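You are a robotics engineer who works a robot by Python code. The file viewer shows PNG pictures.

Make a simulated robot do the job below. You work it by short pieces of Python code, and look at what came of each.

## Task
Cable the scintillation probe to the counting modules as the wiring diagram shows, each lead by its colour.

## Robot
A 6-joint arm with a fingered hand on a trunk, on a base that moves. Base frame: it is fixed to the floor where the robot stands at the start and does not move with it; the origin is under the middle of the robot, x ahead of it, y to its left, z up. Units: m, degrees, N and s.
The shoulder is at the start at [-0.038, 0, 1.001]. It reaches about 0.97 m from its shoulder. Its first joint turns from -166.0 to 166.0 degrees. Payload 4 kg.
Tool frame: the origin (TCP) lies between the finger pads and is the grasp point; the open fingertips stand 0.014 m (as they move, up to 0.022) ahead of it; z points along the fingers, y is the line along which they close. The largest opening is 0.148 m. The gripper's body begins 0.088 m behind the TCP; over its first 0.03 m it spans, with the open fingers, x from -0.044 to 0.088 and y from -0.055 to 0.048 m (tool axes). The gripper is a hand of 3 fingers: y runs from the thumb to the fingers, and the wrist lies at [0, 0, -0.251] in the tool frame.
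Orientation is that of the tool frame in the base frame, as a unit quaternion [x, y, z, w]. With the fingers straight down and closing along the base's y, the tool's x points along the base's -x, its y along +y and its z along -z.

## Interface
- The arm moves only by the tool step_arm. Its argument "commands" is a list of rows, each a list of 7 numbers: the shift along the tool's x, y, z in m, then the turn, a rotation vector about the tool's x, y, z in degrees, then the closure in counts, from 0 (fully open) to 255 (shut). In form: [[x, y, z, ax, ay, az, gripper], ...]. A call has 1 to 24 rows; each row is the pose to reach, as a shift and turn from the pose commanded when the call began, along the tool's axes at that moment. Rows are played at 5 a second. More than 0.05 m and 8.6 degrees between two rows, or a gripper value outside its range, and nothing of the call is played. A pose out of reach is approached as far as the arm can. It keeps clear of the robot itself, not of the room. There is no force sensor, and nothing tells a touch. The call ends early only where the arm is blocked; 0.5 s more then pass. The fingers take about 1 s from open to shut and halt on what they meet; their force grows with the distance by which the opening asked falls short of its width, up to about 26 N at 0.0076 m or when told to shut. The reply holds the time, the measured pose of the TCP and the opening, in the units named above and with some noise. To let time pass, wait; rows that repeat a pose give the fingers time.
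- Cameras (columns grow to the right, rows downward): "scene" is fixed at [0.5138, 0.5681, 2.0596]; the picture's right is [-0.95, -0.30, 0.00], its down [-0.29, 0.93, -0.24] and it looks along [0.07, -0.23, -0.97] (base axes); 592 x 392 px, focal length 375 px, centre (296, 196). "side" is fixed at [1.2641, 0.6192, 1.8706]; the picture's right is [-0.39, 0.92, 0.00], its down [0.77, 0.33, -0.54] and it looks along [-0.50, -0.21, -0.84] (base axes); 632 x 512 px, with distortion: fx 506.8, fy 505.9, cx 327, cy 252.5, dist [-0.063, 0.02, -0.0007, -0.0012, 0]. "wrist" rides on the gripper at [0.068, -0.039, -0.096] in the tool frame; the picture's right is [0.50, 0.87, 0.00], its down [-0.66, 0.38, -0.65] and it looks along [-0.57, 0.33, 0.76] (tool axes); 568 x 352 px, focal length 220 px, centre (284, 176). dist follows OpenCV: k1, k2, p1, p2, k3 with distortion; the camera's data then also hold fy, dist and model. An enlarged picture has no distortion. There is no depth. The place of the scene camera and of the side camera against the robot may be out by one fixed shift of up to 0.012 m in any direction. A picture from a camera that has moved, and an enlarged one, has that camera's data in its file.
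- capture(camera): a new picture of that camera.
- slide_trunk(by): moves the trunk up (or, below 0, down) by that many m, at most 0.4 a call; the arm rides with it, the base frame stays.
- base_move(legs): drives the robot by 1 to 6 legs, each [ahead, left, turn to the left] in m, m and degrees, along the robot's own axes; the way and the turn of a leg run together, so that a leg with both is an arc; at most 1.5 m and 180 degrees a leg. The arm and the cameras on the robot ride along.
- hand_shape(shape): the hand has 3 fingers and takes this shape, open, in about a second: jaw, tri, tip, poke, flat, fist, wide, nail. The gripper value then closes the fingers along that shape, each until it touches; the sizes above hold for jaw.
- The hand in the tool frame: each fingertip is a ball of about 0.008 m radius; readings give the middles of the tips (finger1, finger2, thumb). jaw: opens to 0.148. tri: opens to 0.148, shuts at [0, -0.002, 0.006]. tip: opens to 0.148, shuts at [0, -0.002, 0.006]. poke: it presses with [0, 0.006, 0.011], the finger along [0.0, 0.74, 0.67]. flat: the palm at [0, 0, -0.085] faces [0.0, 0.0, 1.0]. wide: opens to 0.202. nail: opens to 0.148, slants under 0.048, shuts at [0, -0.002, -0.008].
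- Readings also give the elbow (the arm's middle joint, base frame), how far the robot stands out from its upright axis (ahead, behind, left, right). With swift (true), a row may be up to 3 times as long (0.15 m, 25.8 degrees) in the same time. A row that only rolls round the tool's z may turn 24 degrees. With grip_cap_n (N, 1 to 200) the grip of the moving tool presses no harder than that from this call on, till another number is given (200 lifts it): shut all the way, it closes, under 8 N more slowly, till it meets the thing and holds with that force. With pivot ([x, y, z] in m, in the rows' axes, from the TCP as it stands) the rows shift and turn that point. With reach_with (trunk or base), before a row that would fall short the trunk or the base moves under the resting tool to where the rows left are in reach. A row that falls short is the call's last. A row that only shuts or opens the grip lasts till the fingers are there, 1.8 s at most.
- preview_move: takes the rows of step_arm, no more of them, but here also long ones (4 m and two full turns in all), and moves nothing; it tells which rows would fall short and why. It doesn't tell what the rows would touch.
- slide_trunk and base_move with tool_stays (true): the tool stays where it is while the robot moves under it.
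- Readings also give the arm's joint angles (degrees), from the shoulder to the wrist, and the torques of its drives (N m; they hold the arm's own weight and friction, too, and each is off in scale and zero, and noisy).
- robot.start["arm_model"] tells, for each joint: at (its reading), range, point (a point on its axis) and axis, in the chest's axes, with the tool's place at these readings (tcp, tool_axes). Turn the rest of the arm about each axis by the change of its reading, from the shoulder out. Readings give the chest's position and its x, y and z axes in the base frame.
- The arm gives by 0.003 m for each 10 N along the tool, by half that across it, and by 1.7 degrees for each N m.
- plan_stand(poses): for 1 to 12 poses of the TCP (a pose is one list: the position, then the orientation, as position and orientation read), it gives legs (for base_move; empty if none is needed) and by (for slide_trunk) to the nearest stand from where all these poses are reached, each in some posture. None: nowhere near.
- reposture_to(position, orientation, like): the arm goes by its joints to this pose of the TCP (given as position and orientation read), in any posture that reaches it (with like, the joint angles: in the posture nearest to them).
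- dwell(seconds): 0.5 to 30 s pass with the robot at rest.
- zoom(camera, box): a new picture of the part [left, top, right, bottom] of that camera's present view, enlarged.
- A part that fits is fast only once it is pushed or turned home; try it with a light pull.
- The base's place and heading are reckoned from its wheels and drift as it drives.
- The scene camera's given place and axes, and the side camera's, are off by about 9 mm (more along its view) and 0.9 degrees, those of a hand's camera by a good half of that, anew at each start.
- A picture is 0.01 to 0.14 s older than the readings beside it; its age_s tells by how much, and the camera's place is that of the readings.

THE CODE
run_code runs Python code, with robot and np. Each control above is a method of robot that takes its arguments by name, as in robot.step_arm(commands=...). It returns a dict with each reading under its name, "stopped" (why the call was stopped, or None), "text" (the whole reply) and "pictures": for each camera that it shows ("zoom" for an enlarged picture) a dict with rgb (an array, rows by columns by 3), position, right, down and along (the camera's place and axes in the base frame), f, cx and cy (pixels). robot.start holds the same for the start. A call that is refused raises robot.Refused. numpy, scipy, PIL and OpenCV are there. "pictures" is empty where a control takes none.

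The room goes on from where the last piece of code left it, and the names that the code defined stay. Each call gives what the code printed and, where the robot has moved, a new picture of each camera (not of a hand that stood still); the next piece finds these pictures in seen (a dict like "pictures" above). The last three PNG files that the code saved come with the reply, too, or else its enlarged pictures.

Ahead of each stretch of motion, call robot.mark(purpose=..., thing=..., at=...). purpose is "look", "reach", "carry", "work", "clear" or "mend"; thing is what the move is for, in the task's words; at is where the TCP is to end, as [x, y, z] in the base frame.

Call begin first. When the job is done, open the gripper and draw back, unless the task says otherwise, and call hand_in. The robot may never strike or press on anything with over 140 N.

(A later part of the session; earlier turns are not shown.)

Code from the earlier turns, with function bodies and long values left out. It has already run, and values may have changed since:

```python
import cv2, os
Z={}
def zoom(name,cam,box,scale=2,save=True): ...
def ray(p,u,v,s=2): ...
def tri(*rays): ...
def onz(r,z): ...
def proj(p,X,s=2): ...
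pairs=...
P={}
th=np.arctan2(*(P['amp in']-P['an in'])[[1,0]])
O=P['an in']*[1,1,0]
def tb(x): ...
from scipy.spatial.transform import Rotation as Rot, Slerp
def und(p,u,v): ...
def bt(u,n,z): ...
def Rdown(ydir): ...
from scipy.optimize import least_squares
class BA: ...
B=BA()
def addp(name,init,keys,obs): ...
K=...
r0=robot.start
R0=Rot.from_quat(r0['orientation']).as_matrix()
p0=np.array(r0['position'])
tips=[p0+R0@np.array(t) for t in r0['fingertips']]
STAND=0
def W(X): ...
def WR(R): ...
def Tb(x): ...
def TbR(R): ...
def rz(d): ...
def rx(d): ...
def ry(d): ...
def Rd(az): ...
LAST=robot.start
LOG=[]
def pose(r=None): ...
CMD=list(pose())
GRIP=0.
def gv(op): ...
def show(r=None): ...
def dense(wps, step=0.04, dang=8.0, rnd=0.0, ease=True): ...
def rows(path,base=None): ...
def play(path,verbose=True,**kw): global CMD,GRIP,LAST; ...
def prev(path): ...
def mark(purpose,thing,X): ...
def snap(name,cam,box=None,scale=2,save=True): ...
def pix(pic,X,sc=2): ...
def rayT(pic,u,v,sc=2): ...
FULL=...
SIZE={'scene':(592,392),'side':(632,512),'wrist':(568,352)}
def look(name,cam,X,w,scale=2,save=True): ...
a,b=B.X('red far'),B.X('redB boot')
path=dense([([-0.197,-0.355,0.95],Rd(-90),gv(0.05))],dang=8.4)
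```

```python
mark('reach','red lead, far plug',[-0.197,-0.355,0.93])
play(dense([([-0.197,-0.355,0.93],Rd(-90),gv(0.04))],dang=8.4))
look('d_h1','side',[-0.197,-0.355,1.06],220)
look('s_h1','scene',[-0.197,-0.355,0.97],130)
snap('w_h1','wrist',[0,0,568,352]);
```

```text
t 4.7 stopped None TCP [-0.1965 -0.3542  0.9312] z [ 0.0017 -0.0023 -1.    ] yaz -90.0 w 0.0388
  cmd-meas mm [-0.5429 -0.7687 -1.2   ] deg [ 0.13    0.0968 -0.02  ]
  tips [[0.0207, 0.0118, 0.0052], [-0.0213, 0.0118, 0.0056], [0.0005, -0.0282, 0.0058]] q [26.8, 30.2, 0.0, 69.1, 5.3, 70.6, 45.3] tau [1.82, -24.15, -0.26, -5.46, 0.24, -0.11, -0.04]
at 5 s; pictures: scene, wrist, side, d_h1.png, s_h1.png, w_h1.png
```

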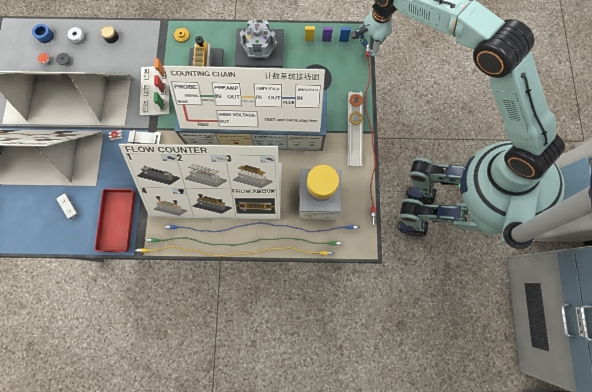

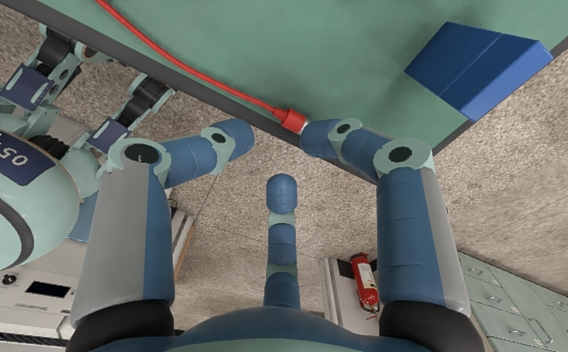

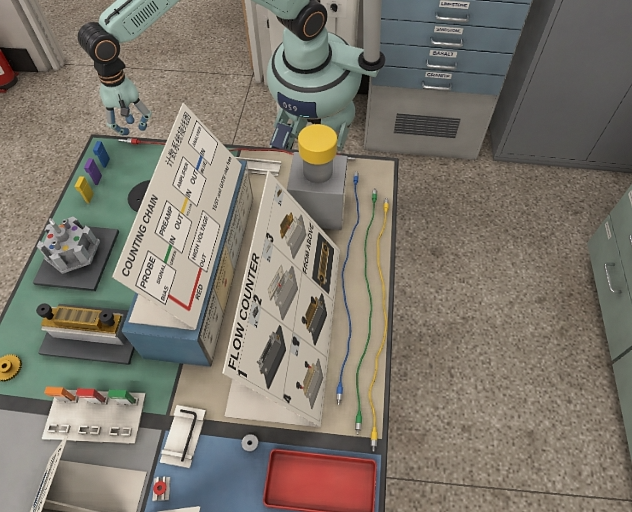

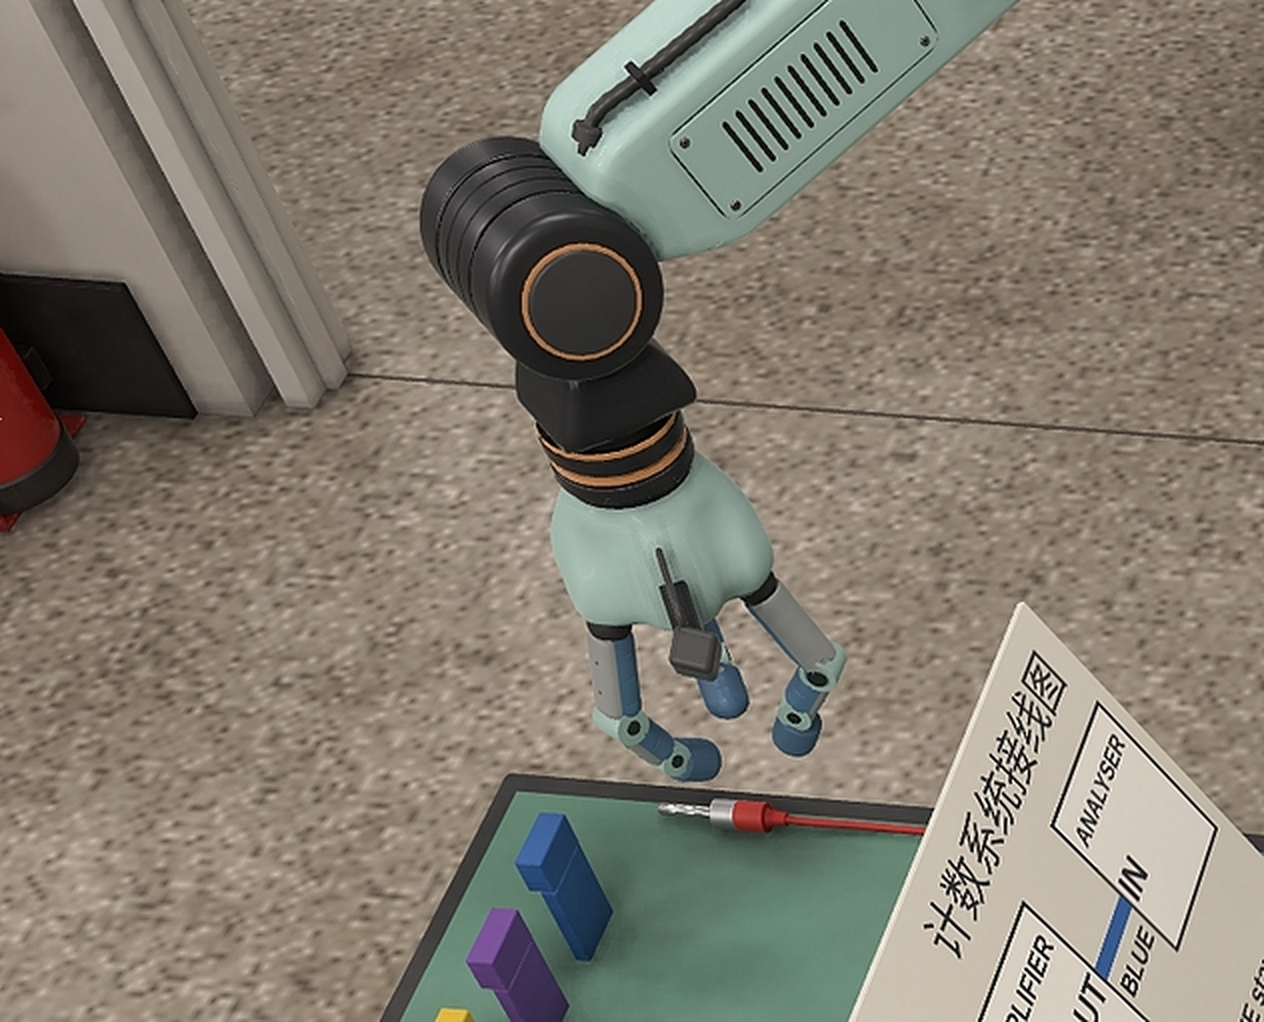

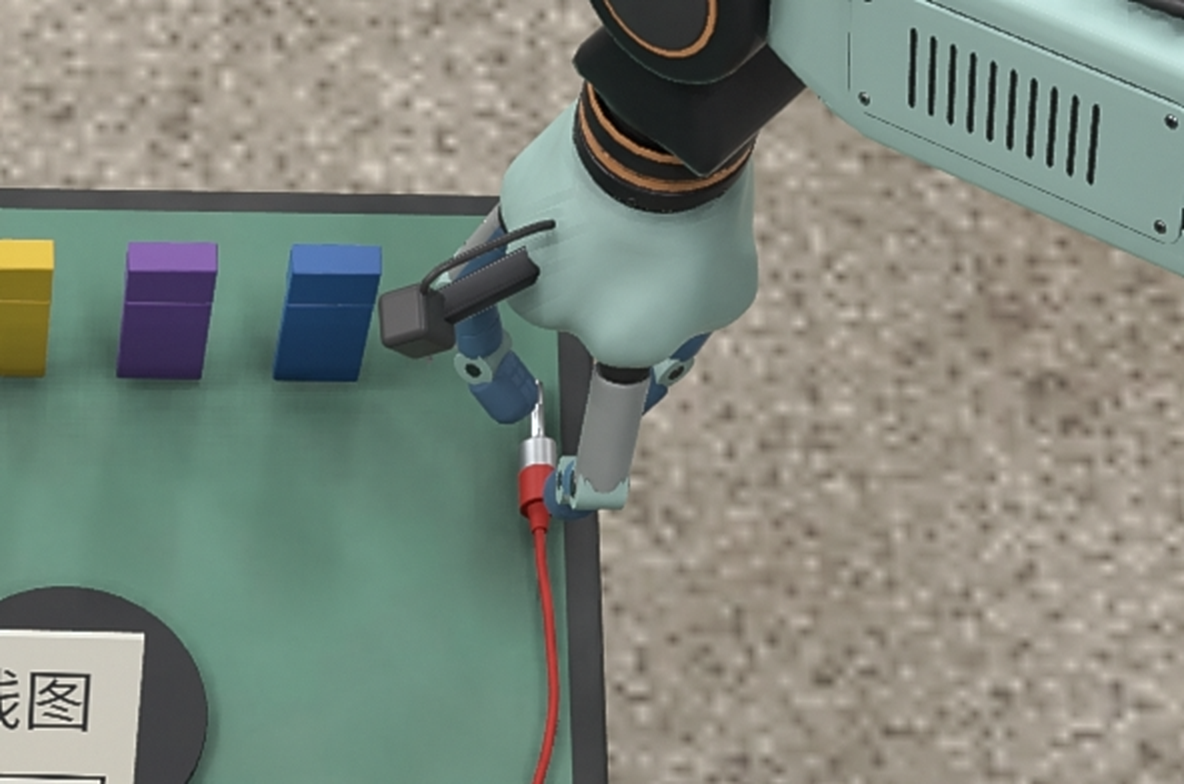

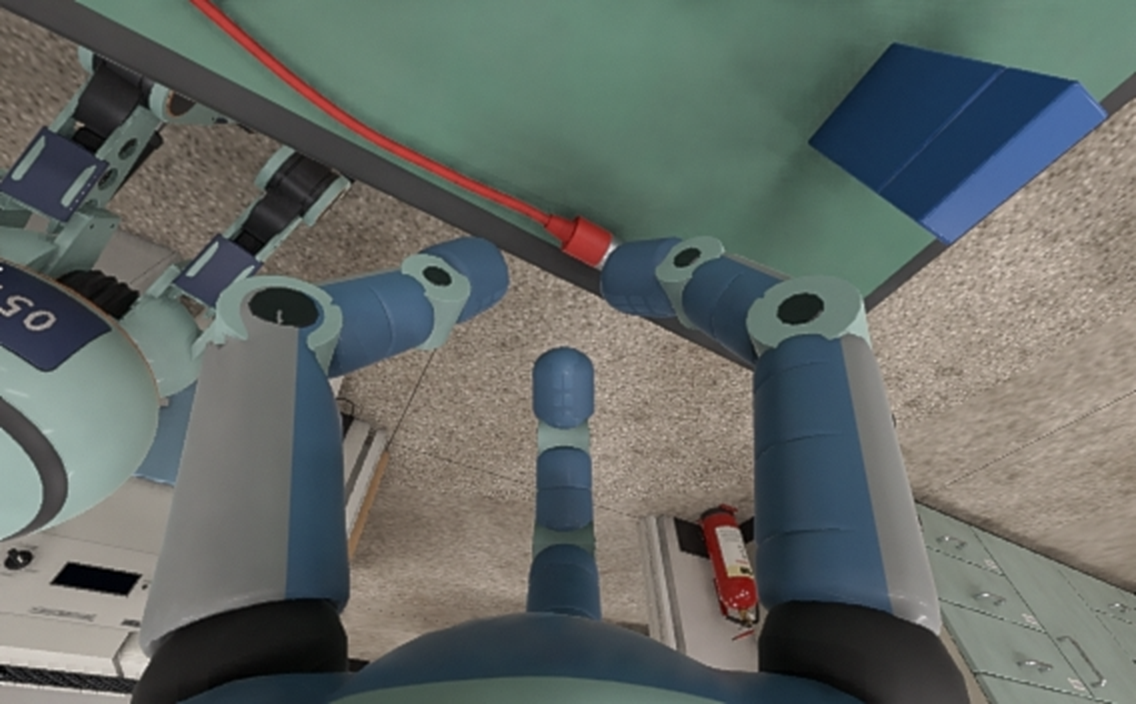

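```python
addp('redB boot',0,0,[('w_h1',549,221,2)])
addp('dom a',[-.12,-.42,.86],(None,None,'zt'),[('w_h1',809,143,2),('s_h1',358,381,2),('d_h1',612,911,2),('s_redB',242,217,3),('d_redB',184,702,3)])
addp('dom b',[-.10,-.42,.86],(None,None,'zt'),[('w_h1',893,43,2),('s_h1',274,380,2),('d_h1',587,960,2),('s_redB',73,214,3),('d_redB',110,857,3)])
addp('dom c',[-.12,-.42,.92],(None,None,None),[('w_h1',917,219,3),('s_h1',378,274,2),('d_h1',564,815,3)])
B.obs=[o for o in B.obs if o[1]!='dom c']; B.pts.pop('dom c')
B.solve()
def TP(r=None):
    p,R=pose(r); return Tb(p),TbR(R)
def intool(X,r=None):
    p,R=TP(r); return R.T@(np.array(X)-p)
print(B.par['zt'],B.X('red far'),B.X('redB boot'))
look('d_h1b','side',[-0.197,-0.355,0.98],110)
look('s_h1b','scene',[-0.197,-0.355,0.98],80)
for nm,o in {'f1 pip':(('w_h1',799,308),('d_h1',634,727)),'f1 dip':(('w_h1',687,257),('d_h1',678,762),('s_h1',472,369)),
 'th pip':(('w_h1',284,306),('d_h1',818,680),('s_h1',561,480)),'th dip':(('w_h1',436,275),('d_h1',794,718)),
 'cam':(('d_h1',694,651),('s_h1',415,320)),'th base':(('d_h1',757,590),('s_h1',622,368))}.items():
    x,e=tri(*[rayT(*a) for a in o]); t=intool(x); print(nm,t,'r',np.hypot(*t[:2]),np.round(e,4))
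p,R=TP()
for z in [0,-.088,-.136,-.181,-.251]: print(z,pix('d_h1',p+R[:,2]*z),pix('s_h1',p+R[:,2]*z),'px/mm',2*Z['d_h1']['f']/((p+R[:,2]*z-B.cam(Z['d_h1'])[1])@B.cam(Z['d_h1'])[0][:,2])/1000)
for t in LAST['fingertips']: print(pix('d_h1',p+R@t),pix('s_h1',p+R@t),pix('w_h1',p+R@t))
print({k:v for k,v in LAST.items() if k not in('pictures','text')})
```

```text
s_mod1 bin top ff px [-2.6  6.9] mm [-0.6  1.6]
d_redB red far px [  1.8 -10. ] mm [ 0.3 -1.6]
d_redB redB boot px [  0.6 -10. ] mm [ 0.1 -1.6]
d_redB dom b px [-2.6  9.8] mm [-0.4  1.5]
cost 53.0 n 198
scene [-6.0064  3.0334  5.9599] [-0.5636  0.0027 -0.7678]
side [ 6.1006 -8.6937  2.2307] [ 0.4367  0.4641 -0.4351]
wrist [-0.8187  5.0342 -3.1907] [0.003  0.1661 0.1496]
0.8651017857567479 [-0.195  -0.4124  0.8731] [-0.1959 -0.346   0.8731]
f1 pip [ 0.0485  0.0172 -0.0389] r 0.05146596455062371 [0.0004 0.0004]
f1 dip [ 0.0382  0.0099 -0.0096] r 0.039488076550254735 [0.0013 0.0005 0.001 ]
th pip [ 0.0133 -0.0592 -0.0458] r 0.0607090779098585 [0.0017 0.0013 0.0012]
th dip [ 0.0095 -0.0396 -0.0172] r 0.0407320024797008 [0.0008 0.0008]
cam [ 0.0772 -0.0469 -0.1158] r 0.0903519930114287 [0.0004 0.0004]
th base [ 0.0007 -0.0401 -0.0843] r 0.04010381676682835 [0.0008 0.0008]
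0 [731.5952 722.7964] [572.6385 413.1076] px/mm 2.0681138531371563
-0.088 [671.3587 575.9747] [623.8174 256.9131] px/mm 2.1876644410109525
-0.136 [635.4716 488.5026] [654.981  161.8036] px/mm 2.258889162442858
-0.181 [599.6383 401.1618] [686.6145  65.2602] px/mm 2.3300070018599257
-0.251 [539.182  253.8041] [ 741.1916 -101.3054] px/mm 2.449993997440459
[697.008  758.5008] [513.8755 392.403 ] [645.4308 280.5715]
[725.9844 699.3684] [625.8778 395.8696] [570.4897 373.279 ]
[791.6289 737.8407] [569.6983 489.7442] [485.6676 271.9651]
{'stopped': None, 'clock': 4.7, 'position': [0.5156, -0.2561, 0.9312], 'orientation': [0.989, 0.145, 0.001, 0.001], 'grip_width': 0.0388, 'shape': 'jaw', 'fingertips': [[0.0207, 0.0118, 0.0052], [-0.0213, 0.0118, 0.0056], [0.0005, -0.0282, 0.0058]], 'joint angles': [26.8, 30.2, 0.0, 69.1, 5.3, 70.6, 45.3], 'joint torques': [1.82, -24.15, -0.26, -5.46, 0.24, -0.11, -0.04], 'elbow': [0.2136, -0.0999, 1.2623], "joints allow a turn about the tool's z of": [120.0, -210.0], 'trunk travel left (down, up)': [-0.15, 0.167], 'robot x, y, heading': [-0.002, 0.0032, -0.2], 'stands out': [0.595, 0.316, 0.35, 0.311], 'chest position': [-0.0661, -0.0013, 1.0054], 'chest axes': [[0.9806, 0.0, -0.1958], [0.0, 1.0, -0.0002], [0.1958, 0.0002, 0.9806]]}
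at 5 s; pictures: d_h1b.png, s_h1b.png
```

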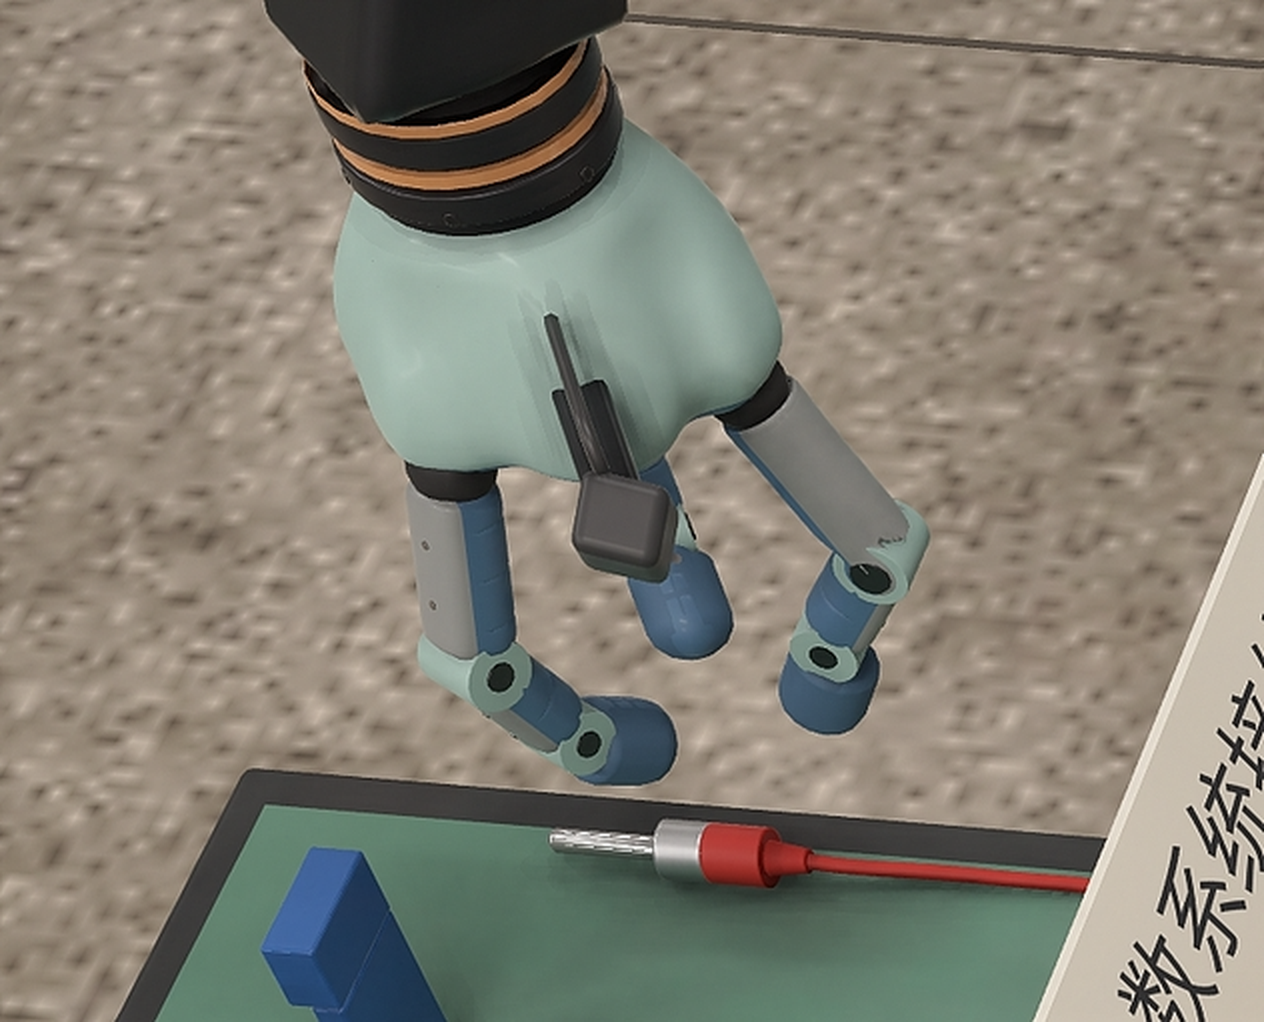

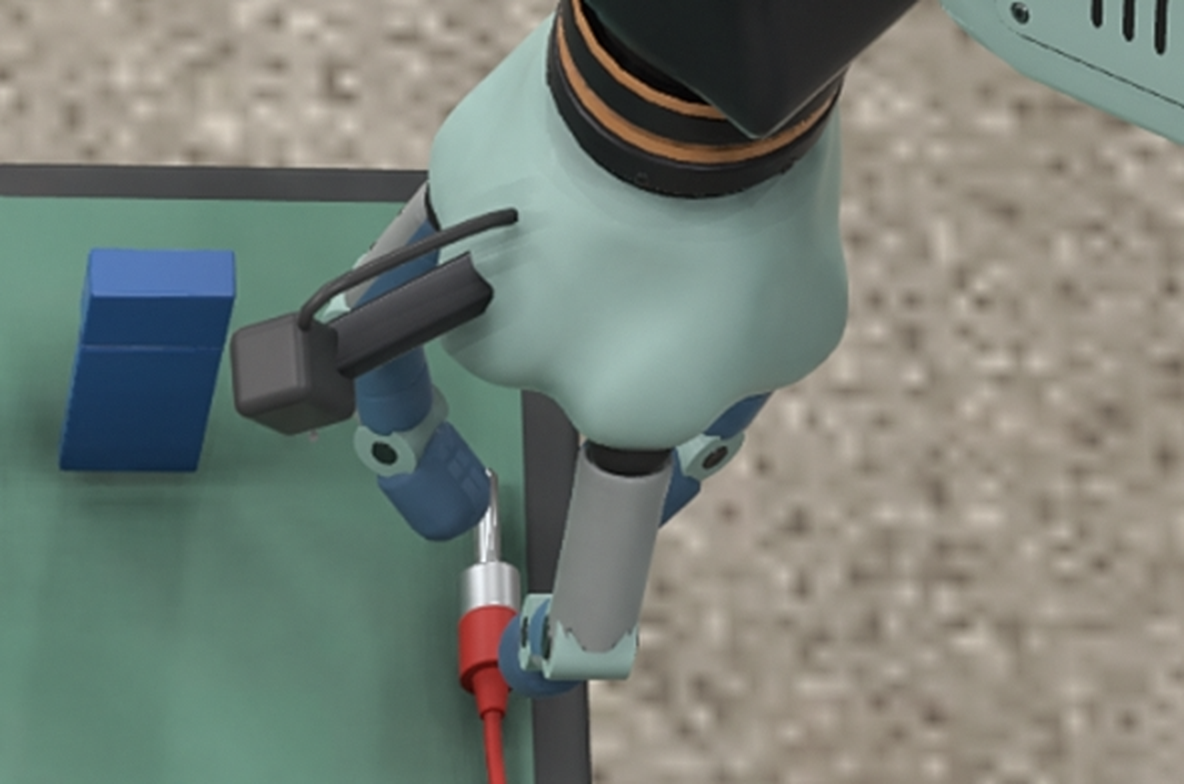

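```python
p,R=pose(); ft=[p+R@np.array(t) for t in LAST['fingertips']]
for n in ['d_h1b','s_h1b','w_h1']: print(n,[pix(n,Tb(t)).round() for t in ft])
for t,uv in zip(ft,[(636,741),(689,615),(830,688)]): B.seefix('d_h1b',t,0,*uv,4)
B.seefix('s_h1b',ft[0],0,445,500,4)
for t,uv in zip(ft,[(636,279),(563.5,378),(475,272)]): B.seefix('w_h1',t,0,*uv,3)
for t,uv in zip(tips,[None,(415,366),None]):
    if uv: B.seefix('w_gap',t,0,*uv,8)
B.solve()
print(B.par['zt'],B.sd['zt'],B.X('red far'),B.X('redB boot'),Tb(p))
snap('w_h1z','wrist',[220,70,380,170])
```

```text
d_h1b [array([628., 739.]), array([687., 620.]), array([819., 698.])]
s_h1b [array([450., 489.]), array([632., 495.]), array([541., 647.])]
w_h1 [array([645., 281.]), array([570., 373.]), array([486., 272.])]
d_redB red far px [  2.2 -10.3] mm [ 0.3 -1.6]
d_redB redB boot px [  1.3 -10.1] mm [ 0.2 -1.6]
d_redB dom b px [-2.9 10.6] mm [-0.4  1.6]
cost 64.2 n 214
scene [-8.3758  2.7364  5.1048] [-0.5085 -0.0067 -0.5262]
side [ 2.1442 -7.7774 -1.1402] [ 0.3376  0.5476 -0.2211]
wrist [ 2.234   4.903  -2.7639] [-0.0258 -0.2924  0.2472]
0.8637552171968247 0.0010746956976633642 [-0.1952 -0.4136  0.8718] [-0.196  -0.347   0.8718] [-0.1979 -0.3558  0.9312]
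at 5 s; pictures: w_h1z.png
```

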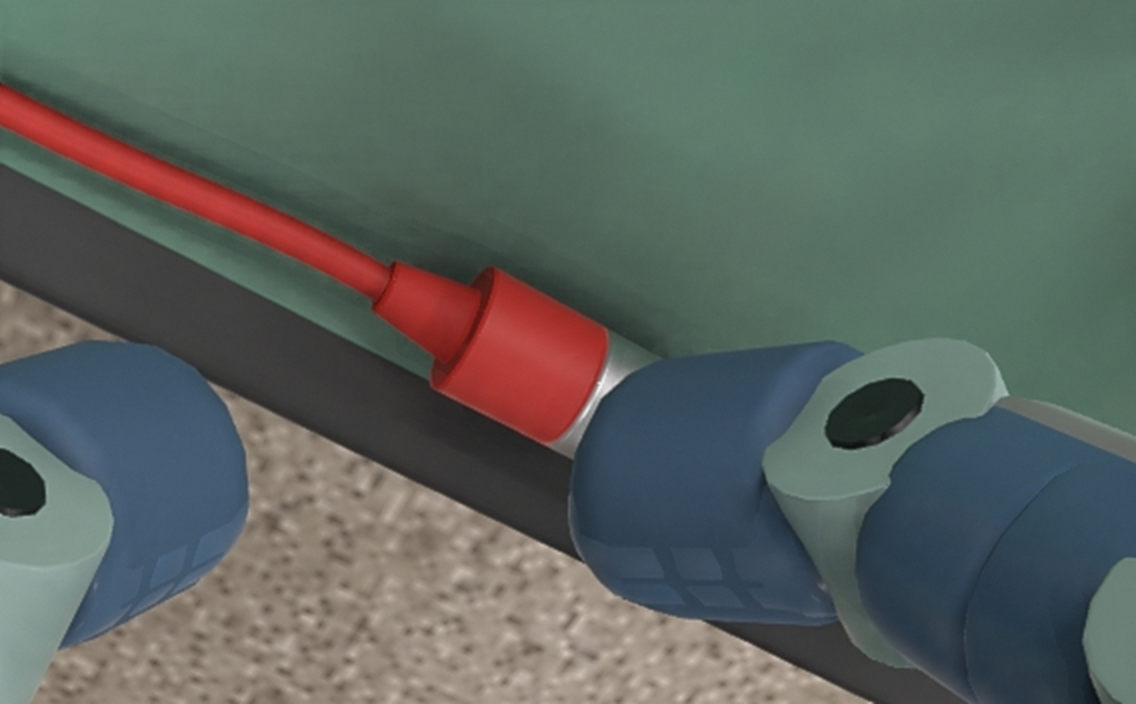

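```python
B.add('zB',0.872,.01)
for k in ['red far','redB boot']: B.pts[k][2]=('zB',0.)
B.see('w_h1z','redB boot',385,284,3)
B.solve(); a,b=B.X('red far'),B.X('redB boot'); print(B.par['zt'],a,b)
ax=(a-b)/np.linalg.norm(a-b); az=np.degrees(np.arctan2(ax[1],ax[0])); g=b+ax*0.0045; print(az,g)
mark('reach','red lead, far plug',g+[0,0,.008])
play(dense([(g+[0,0,0.028],Rd(az),gv(0.037))],step=0.02))
look('d_h2','side',g+[0,0,.015],100)
look('s_h2','scene',g+[0,0,.015],80)
snap('w_h2','wrist',[200,80,380,192]);
```

```text
s_mod1 bin top ff px [-2.1  6.9] mm [-0.5  1.6]
cost 52.1 n 216
scene [-4.5635  0.2991  8.8774] [-0.5398 -0.1316 -0.5406]
side [  0.2219 -13.7614   2.2696] [ 0.1837  0.5831 -0.3121]
wrist [ 2.595   4.5802 -3.7656] [-0.0497 -0.365   0.4418]
0.8665696139538672 [-0.1952 -0.4141  0.8695] [-0.1959 -0.3473  0.8695]
-89.35185432471863 [-0.1959 -0.3518  0.8695]
t 5.6 stopped None TCP [-0.1941 -0.3516  0.8997] z [-0.0042 -0.0014 -1.    ] yaz -89.7 w 0.037
  cmd-meas mm [-1.8409 -0.1418 -2.2369] deg [ 0.0818 -0.2429  0.3067]
  tips [[0.0223, 0.0137, 0.0062], [-0.0217, 0.0129, 0.0061], [-0.0004, -0.0253, 0.0058]] q [26.1, 31.7, 0.0, 71.9, 5.4, 66.4, 45.3] tau [1.36, -25.03, -0.19, -5.47, 0.25, -0.05, 0.0]
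at 6 s; pictures: scene, wrist, side, d_h2.png, s_h2.png, w_h2.png
```

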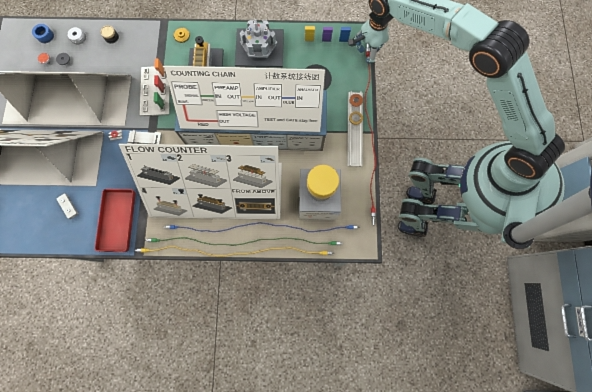

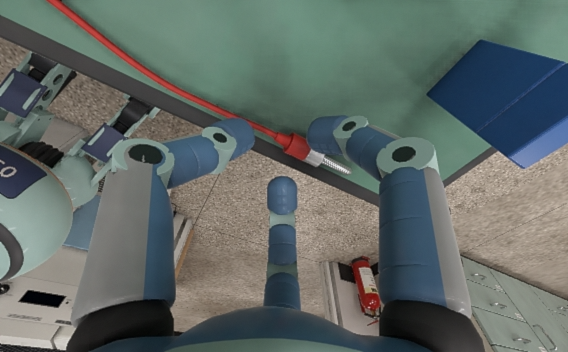

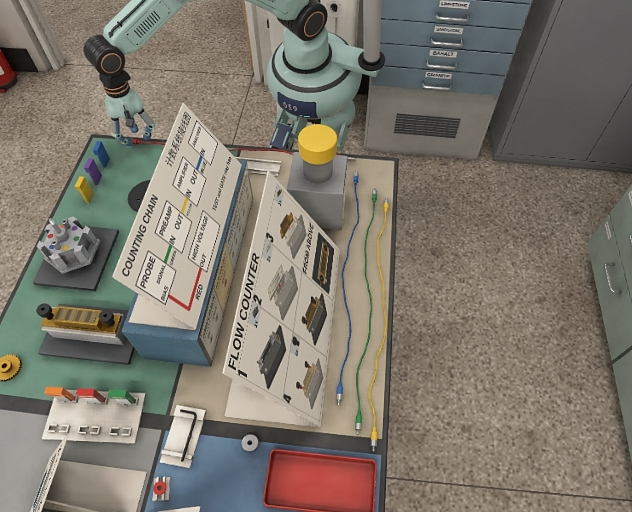

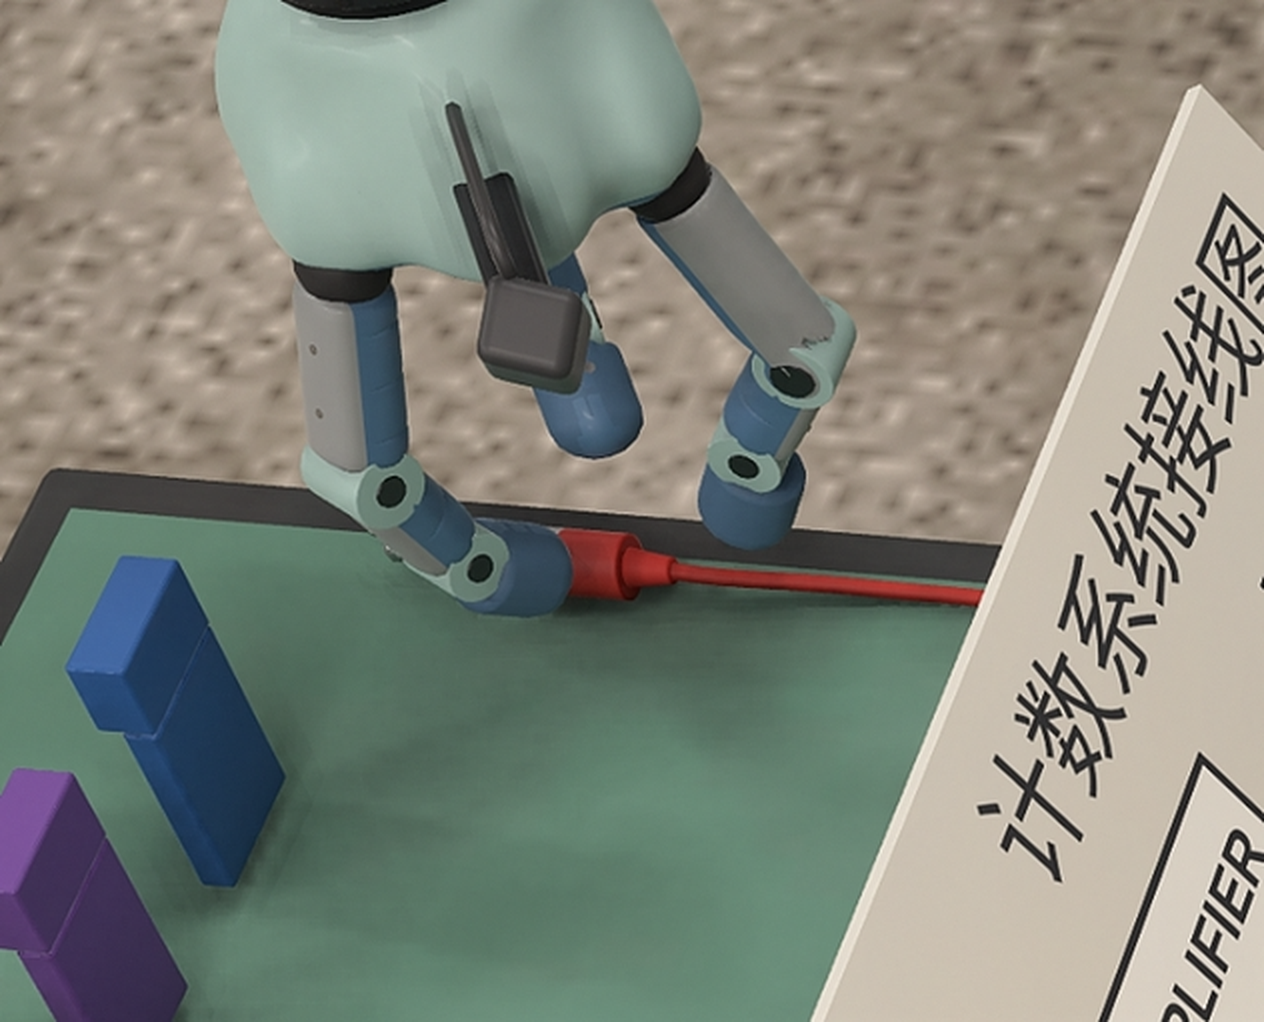

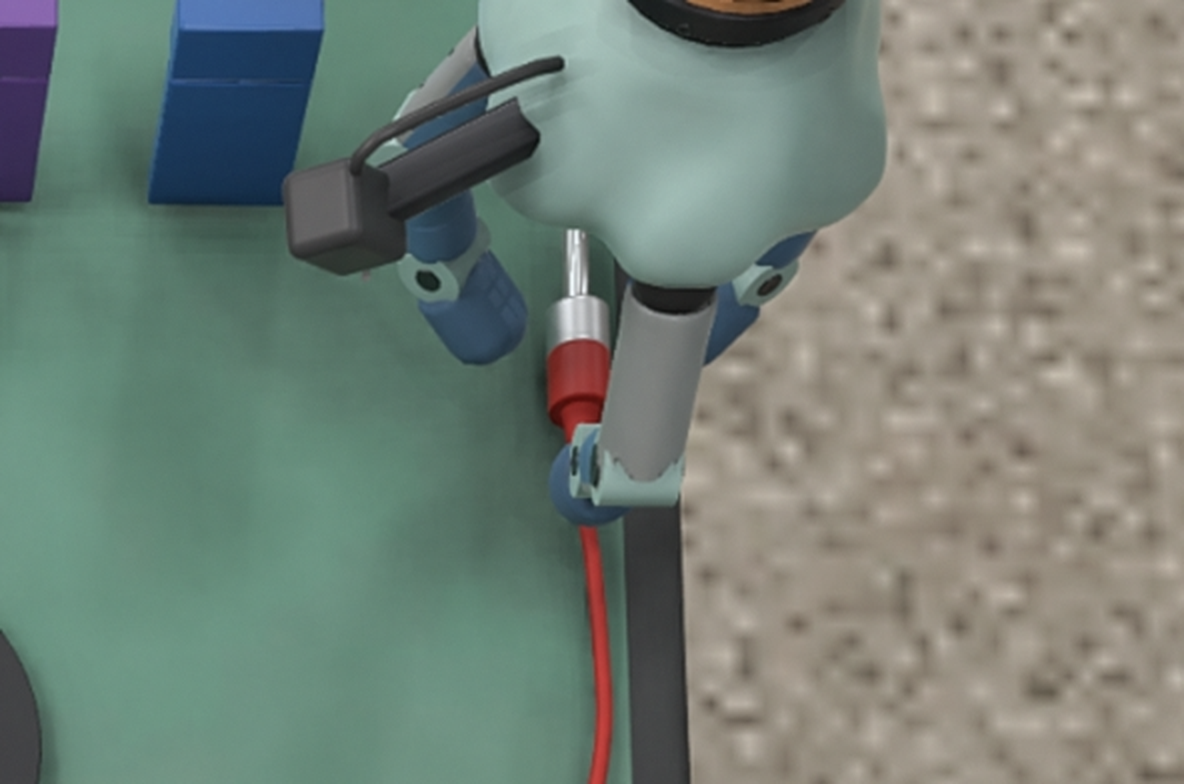

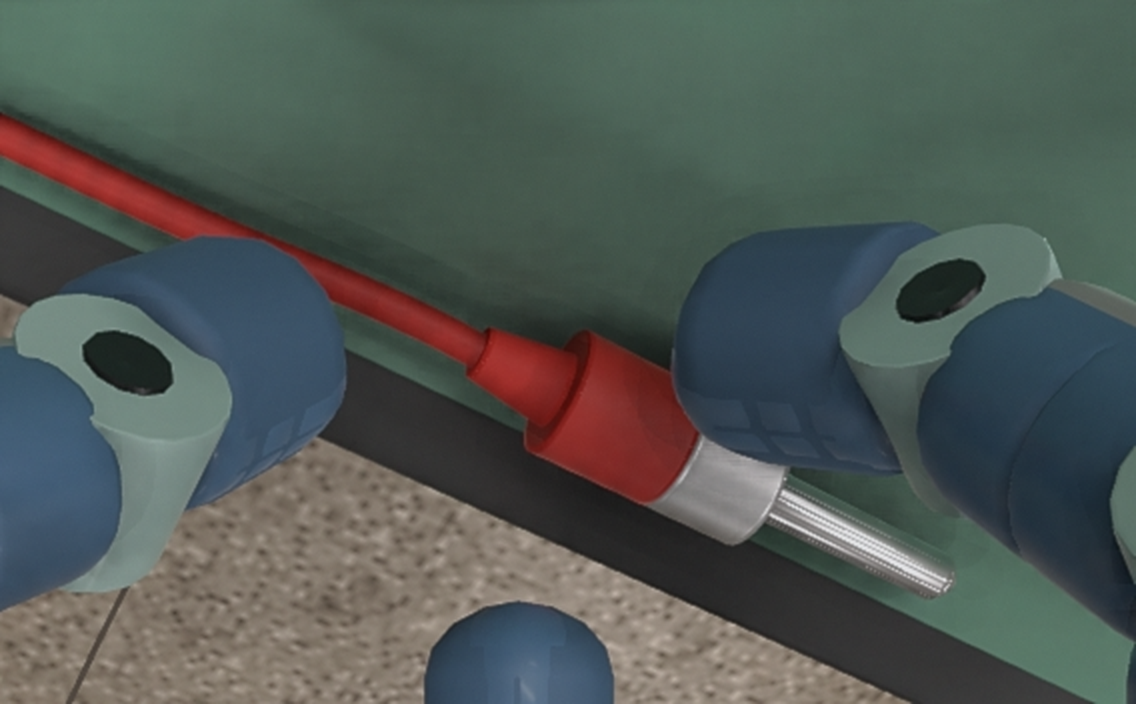

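```python
B.see('w_h2','redB boot',479,353,3);B.see('w_h2','red far',950,584,4)
addp('redB rear',[-.196,-.357,.87],(None,None,'zB'),[('w_h2',557.5,392,3),('w_h1z',463,327,3),('s_redB',604,471,3),('d_redB',680,401,3)])
p,R=pose(); ft=[p+R@np.array(t) for t in LAST['fingertips']]
print([pix('w_h2',Tb(t)).round() for t in ft],[pix('d_h2',Tb(t)).round() for t in ft])
for t,uv in zip(ft,[(526,568),(594,410),(750,499)]): B.seefix('d_h2',t,0,*uv,4)
B.solve(2); a,b,c=B.X('red far'),B.X('redB boot'),B.X('redB rear'); print(B.par['zt'],a,b,c,Tb(p))
print(tri(rayT('w_h2',479,353),rayT('w_h1z',385,284)))
print(tri(rayT('w_h2',479,353),rayT('d_h2',673,570)))
for n in ['w_h2','w_h1z','w_h1']: print(Z[n]['position'],Z[n]['along'])
ps=[robot.capture(camera='wrist')['pictures']['wrist']['position'] for i in range(5)]; print(np.array(ps))
```

```text
[array([756., 368.]), array([510., 676.]), array([251., 375.])] [array([529., 561.]), array([595., 420.]), array([733., 502.])]
s_mod1 bin top ff px [-2.   6.8] mm [-0.5  1.6]
s_probe2 probe top bf px [ 4.2 -1.9] mm [ 1.3 -0.6]
w_h2 redB boot px [-11.5  -3. ] mm [-1.2 -0.3]
w_h2 redB rear px [-9.9 -2. ] mm [-1.1 -0.2]
w_h1z redB rear px [9.6 0.4] mm [1.1 0. ]
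d_h2 fix px [2.1 9.6] mm [0.5 2.1]
d_h2 fix px [-15.7   2.2] mm [-3.5  0.5]
cost 69.1 n 234
scene [-4.4085 -0.1966  9.9415] [-0.5349 -0.1347 -0.5221]
side [ -0.4238 -14.4114   3.0691] [ 0.1547  0.5809 -0.2967]
wrist [ 2.4056  4.4429 -3.5234] [-0.0288 -0.3956  0.4709]
0.866318200484953 [-0.1951 -0.4142  0.8691] [-0.1958 -0.3473  0.8691] [-0.1958 -0.3574  0.8691] [-0.1938 -0.3512  0.8997]
(array([-0.1934, -0.3463,  0.8741]), [np.float64(0.0011070221163246464), np.float64(0.0011070221163246366)])
(array([-0.1962, -0.3485,  0.8682]), [np.float64(0.0003480362267375617), np.float64(0.0003480362267373935)])
[ 0.572  -0.195   0.9949] [-0.4479 -0.4773 -0.7561]
[ 0.5698 -0.1975  1.0272] [-0.4495 -0.4762 -0.7558]
[ 0.5698 -0.1975  1.0272] [-0.4495 -0.4762 -0.7558]
[[ 0.572  -0.195   0.9949]
 [ 0.572  -0.195   0.9949]
 [ 0.572  -0.195   0.9949]
 [ 0.572  -0.195   0.9949]
 [ 0.572  -0.195   0.9949]]
at 6 s; pictures: none, as the robot has not moved
```

```python
print(LAST['position'],LAST['orientation'],LAST['fingertips'])
for i in range(3):
    r=robot.dwell(seconds=0.5); print(r['position'],r['orientation'],r['grip_width'],r['fingertips'],r['joint angles'],r['chest position'])
LAST=r
p=snap('w_h2b','wrist',[200,80,380,192]);print(p['position'],p['along'])
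```

```text
[0.5174, -0.2518, 0.8997] [0.989, 0.147, -0.002, 0.001] [[0.0223, 0.0137, 0.0062], [-0.0217, 0.0129, 0.0061], [-0.0004, -0.0253, 0.0058]]
[0.5173, -0.2518, 0.8998] [0.989, 0.147, -0.002, 0.001] 0.0372 [[0.0231, 0.0132, 0.0061], [-0.0217, 0.0129, 0.0061], [-0.0004, -0.0253, 0.0058]] [26.1, 31.6, 0.0, 71.9, 5.4, 66.4, 45.2] [-0.0659, -0.0015, 1.0054]
[0.5173, -0.2518, 0.8998] [0.989, 0.147, -0.002, 0.001] 0.0372 [[0.0231, 0.0132, 0.0061], [-0.0217, 0.0129, 0.0061], [-0.0004, -0.0253, 0.0058]] [26.1, 31.6, 0.0, 71.9, 5.4, 66.4, 45.2] [-0.0659, -0.0015, 1.0054]
[0.5173, -0.2518, 0.8998] [0.989, 0.147, -0.002, 0.001] 0.0372 [[0.0231, 0.0132, 0.0061], [-0.0217, 0.0129, 0.0061], [-0.0004, -0.0253, 0.0058]] [26.1, 31.6, 0.0, 71.9, 5.4, 66.4, 45.2] [-0.0659, -0.0015, 1.0054]
[ 0.5719 -0.195   0.995 ] [-0.4479 -0.4772 -0.7561]
at 7 s; pictures: scene, wrist, side, w_h2b.png
```

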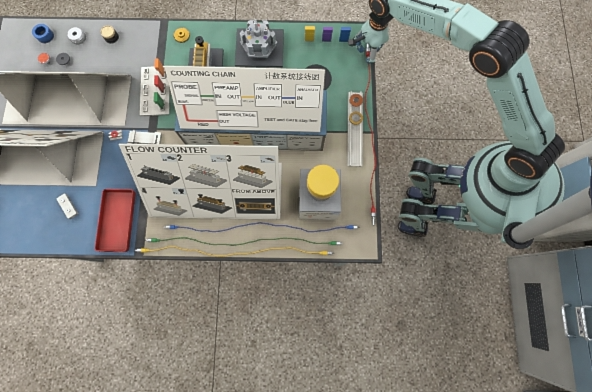

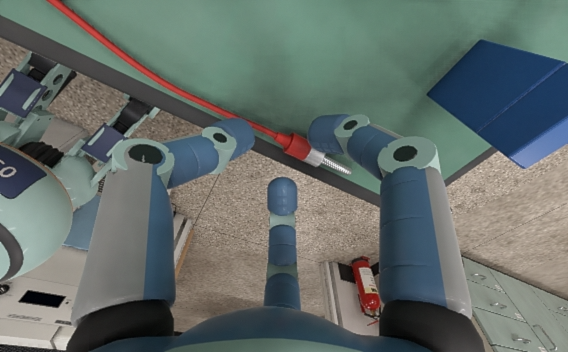

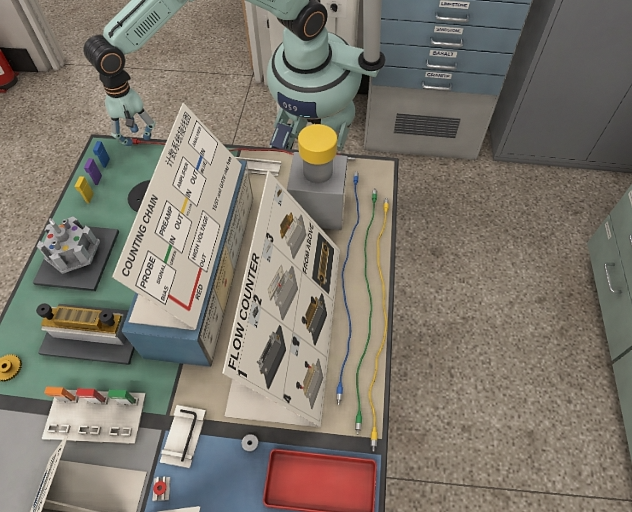

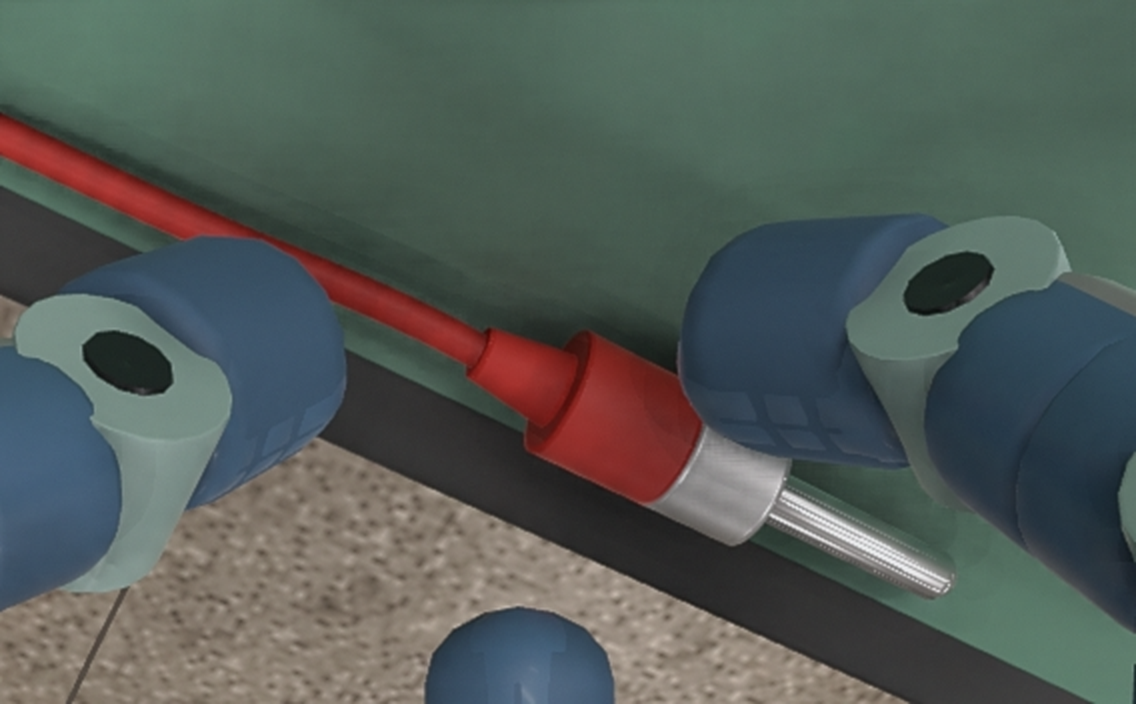

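```python
def rel(dX=(0,0,0),dR=np.eye(3),g=None):
    return (Tb(CMD[0])+np.array(dX),dR@TbR(CMD[1]),GRIP if g is None else g)
def tomeas(X,R=None,g=None):
    p,Rm=TP(); return rel(np.array(X)-p,np.eye(3) if R is None else R@Rm.T,g)
play(dense([tomeas([-0.1961,-0.352,0.877],g=gv(0.029))],step=0.01))
look('d_h3','side',[-0.196,-0.355,0.885],90)
snap('w_h3','wrist',[200,90,400,214]);
```

```text
t 8.4 stopped None TCP [-0.1965 -0.3537  0.8768] z [-0.002   0.0003 -1.    ] yaz -89.5 w 0.0283
  cmd-meas mm [-1.3855  1.538  -2.1369] deg [-0.0158 -0.1135  0.1933]
  tips [[0.0184, 0.0111, 0.0064], [-0.018, 0.0116, 0.0054], [-0.0003, -0.0209, 0.0048]] q [26.1, 32.7, 0.0, 73.8, 5.6, 63.5, 44.8] tau [1.56, -21.59, -0.36, -4.56, 0.15, 0.04, -0.02]
at 8 s; pictures: scene, wrist, side, d_h3.png, w_h3.png
```

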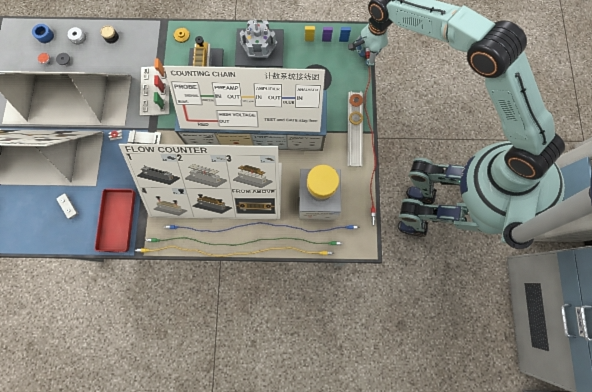

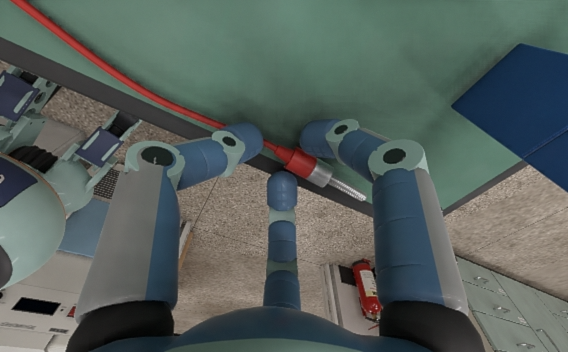

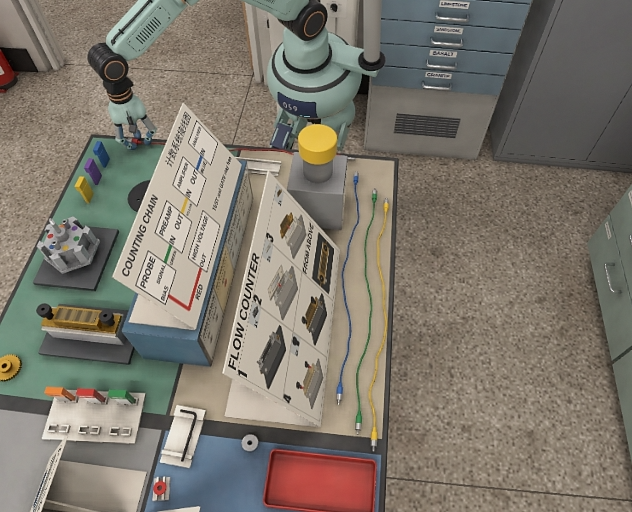

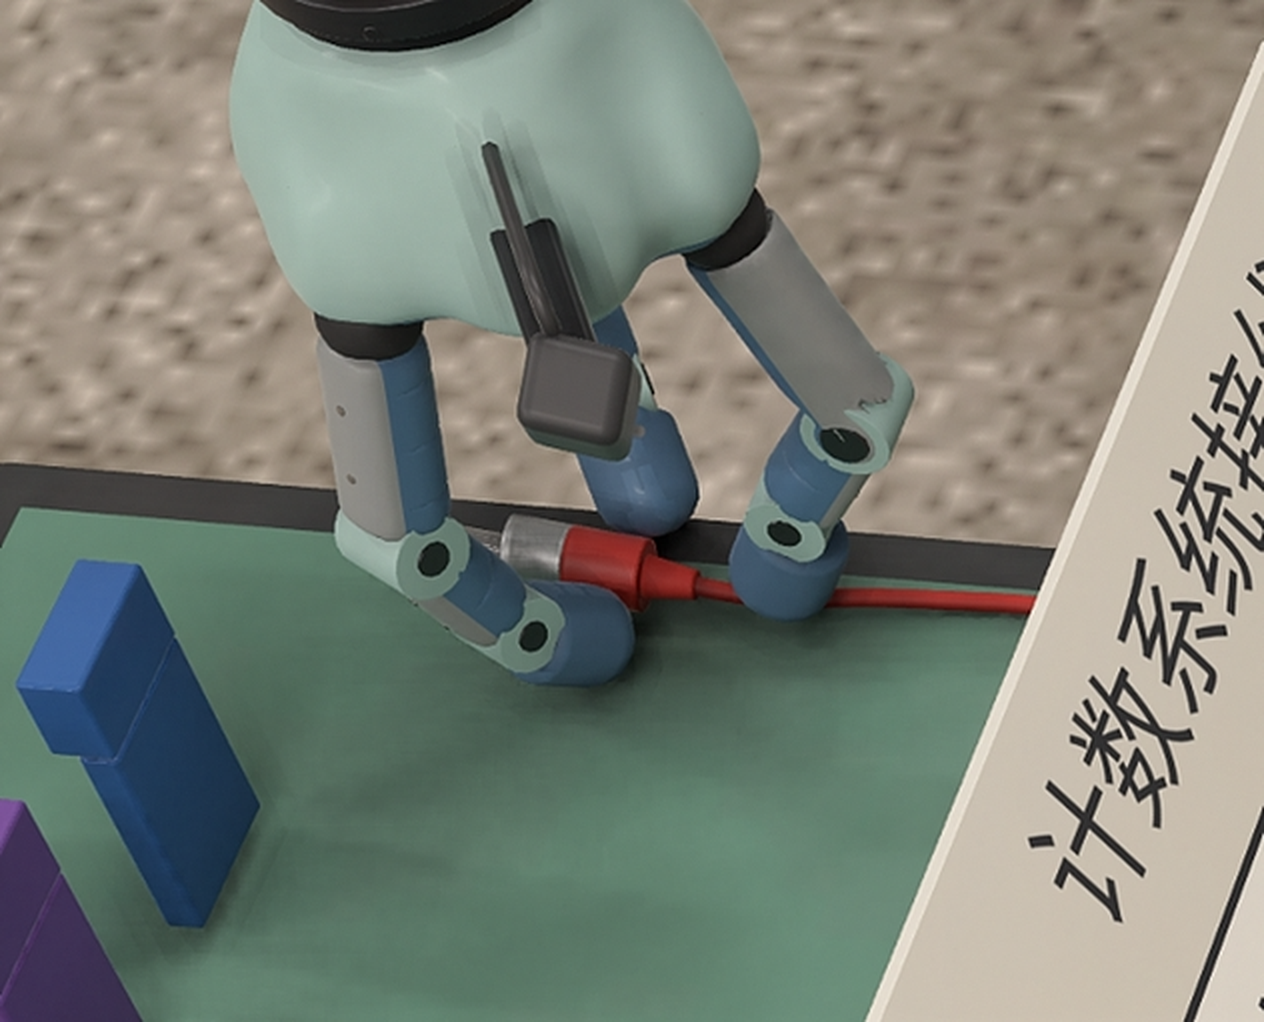

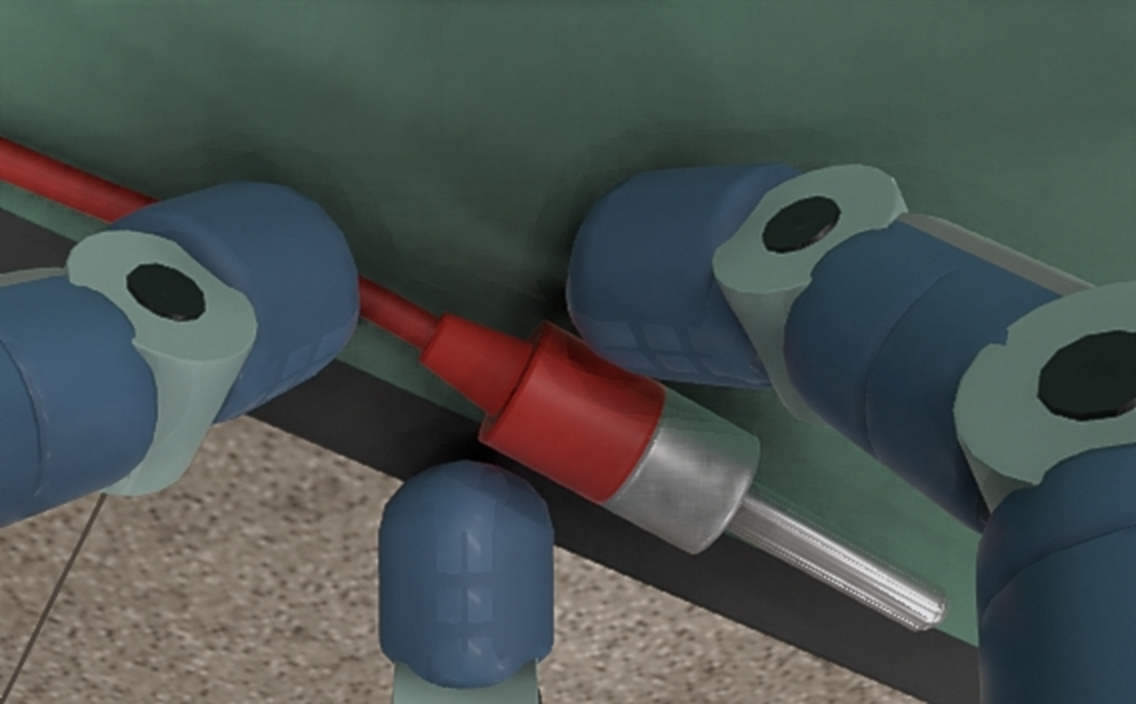

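```python
for nm,o in {'boot':(('w_h3',431.5,337.5),('d_h3',697,584)),'rear':(('w_h3',512.5,381),('d_h3',648,575.5)),'front':(('w_h3',728.5,496.5),('d_h3',507,547))}.items():
    x,e=tri(*[rayT(*a) for a in o]); print(nm,x,intool(x),np.round(e,4))
def width_dist(pic,a,b,D):
    o,d1=rayT(pic,*a);o,d2=rayT(pic,*b); ang=np.arccos(d1@d2); m=(d1+d2)/np.linalg.norm(d1+d2)
    return o+m*(D/2/np.sin(ang/2))
for a,b in [((545,322),(480,440)),((760,440),(697,553))]: print(intool(width_dist('w_h3',a,b,.015)))
print(intool(width_dist('w_h3',(379,580),(553,580),.019)))
```

```text
boot [-0.1945 -0.3466  0.8679] [ 0.002  -0.0071  0.0088] [0.0002 0.0002]
rear [-0.1941 -0.3562  0.8695] [0.0023 0.0025 0.0073] [0.0002 0.0002]
front [-0.1907 -0.3812  0.8776] [ 0.0055  0.0275 -0.0009] [0.0002 0.0002]
[-0.0009  0.0047  0.0127]
[-0.0004  0.0335  0.0086]
[-0.0162  0.0074 -0.004 ]
at 8 s; pictures: none, as the robot has not moved
```

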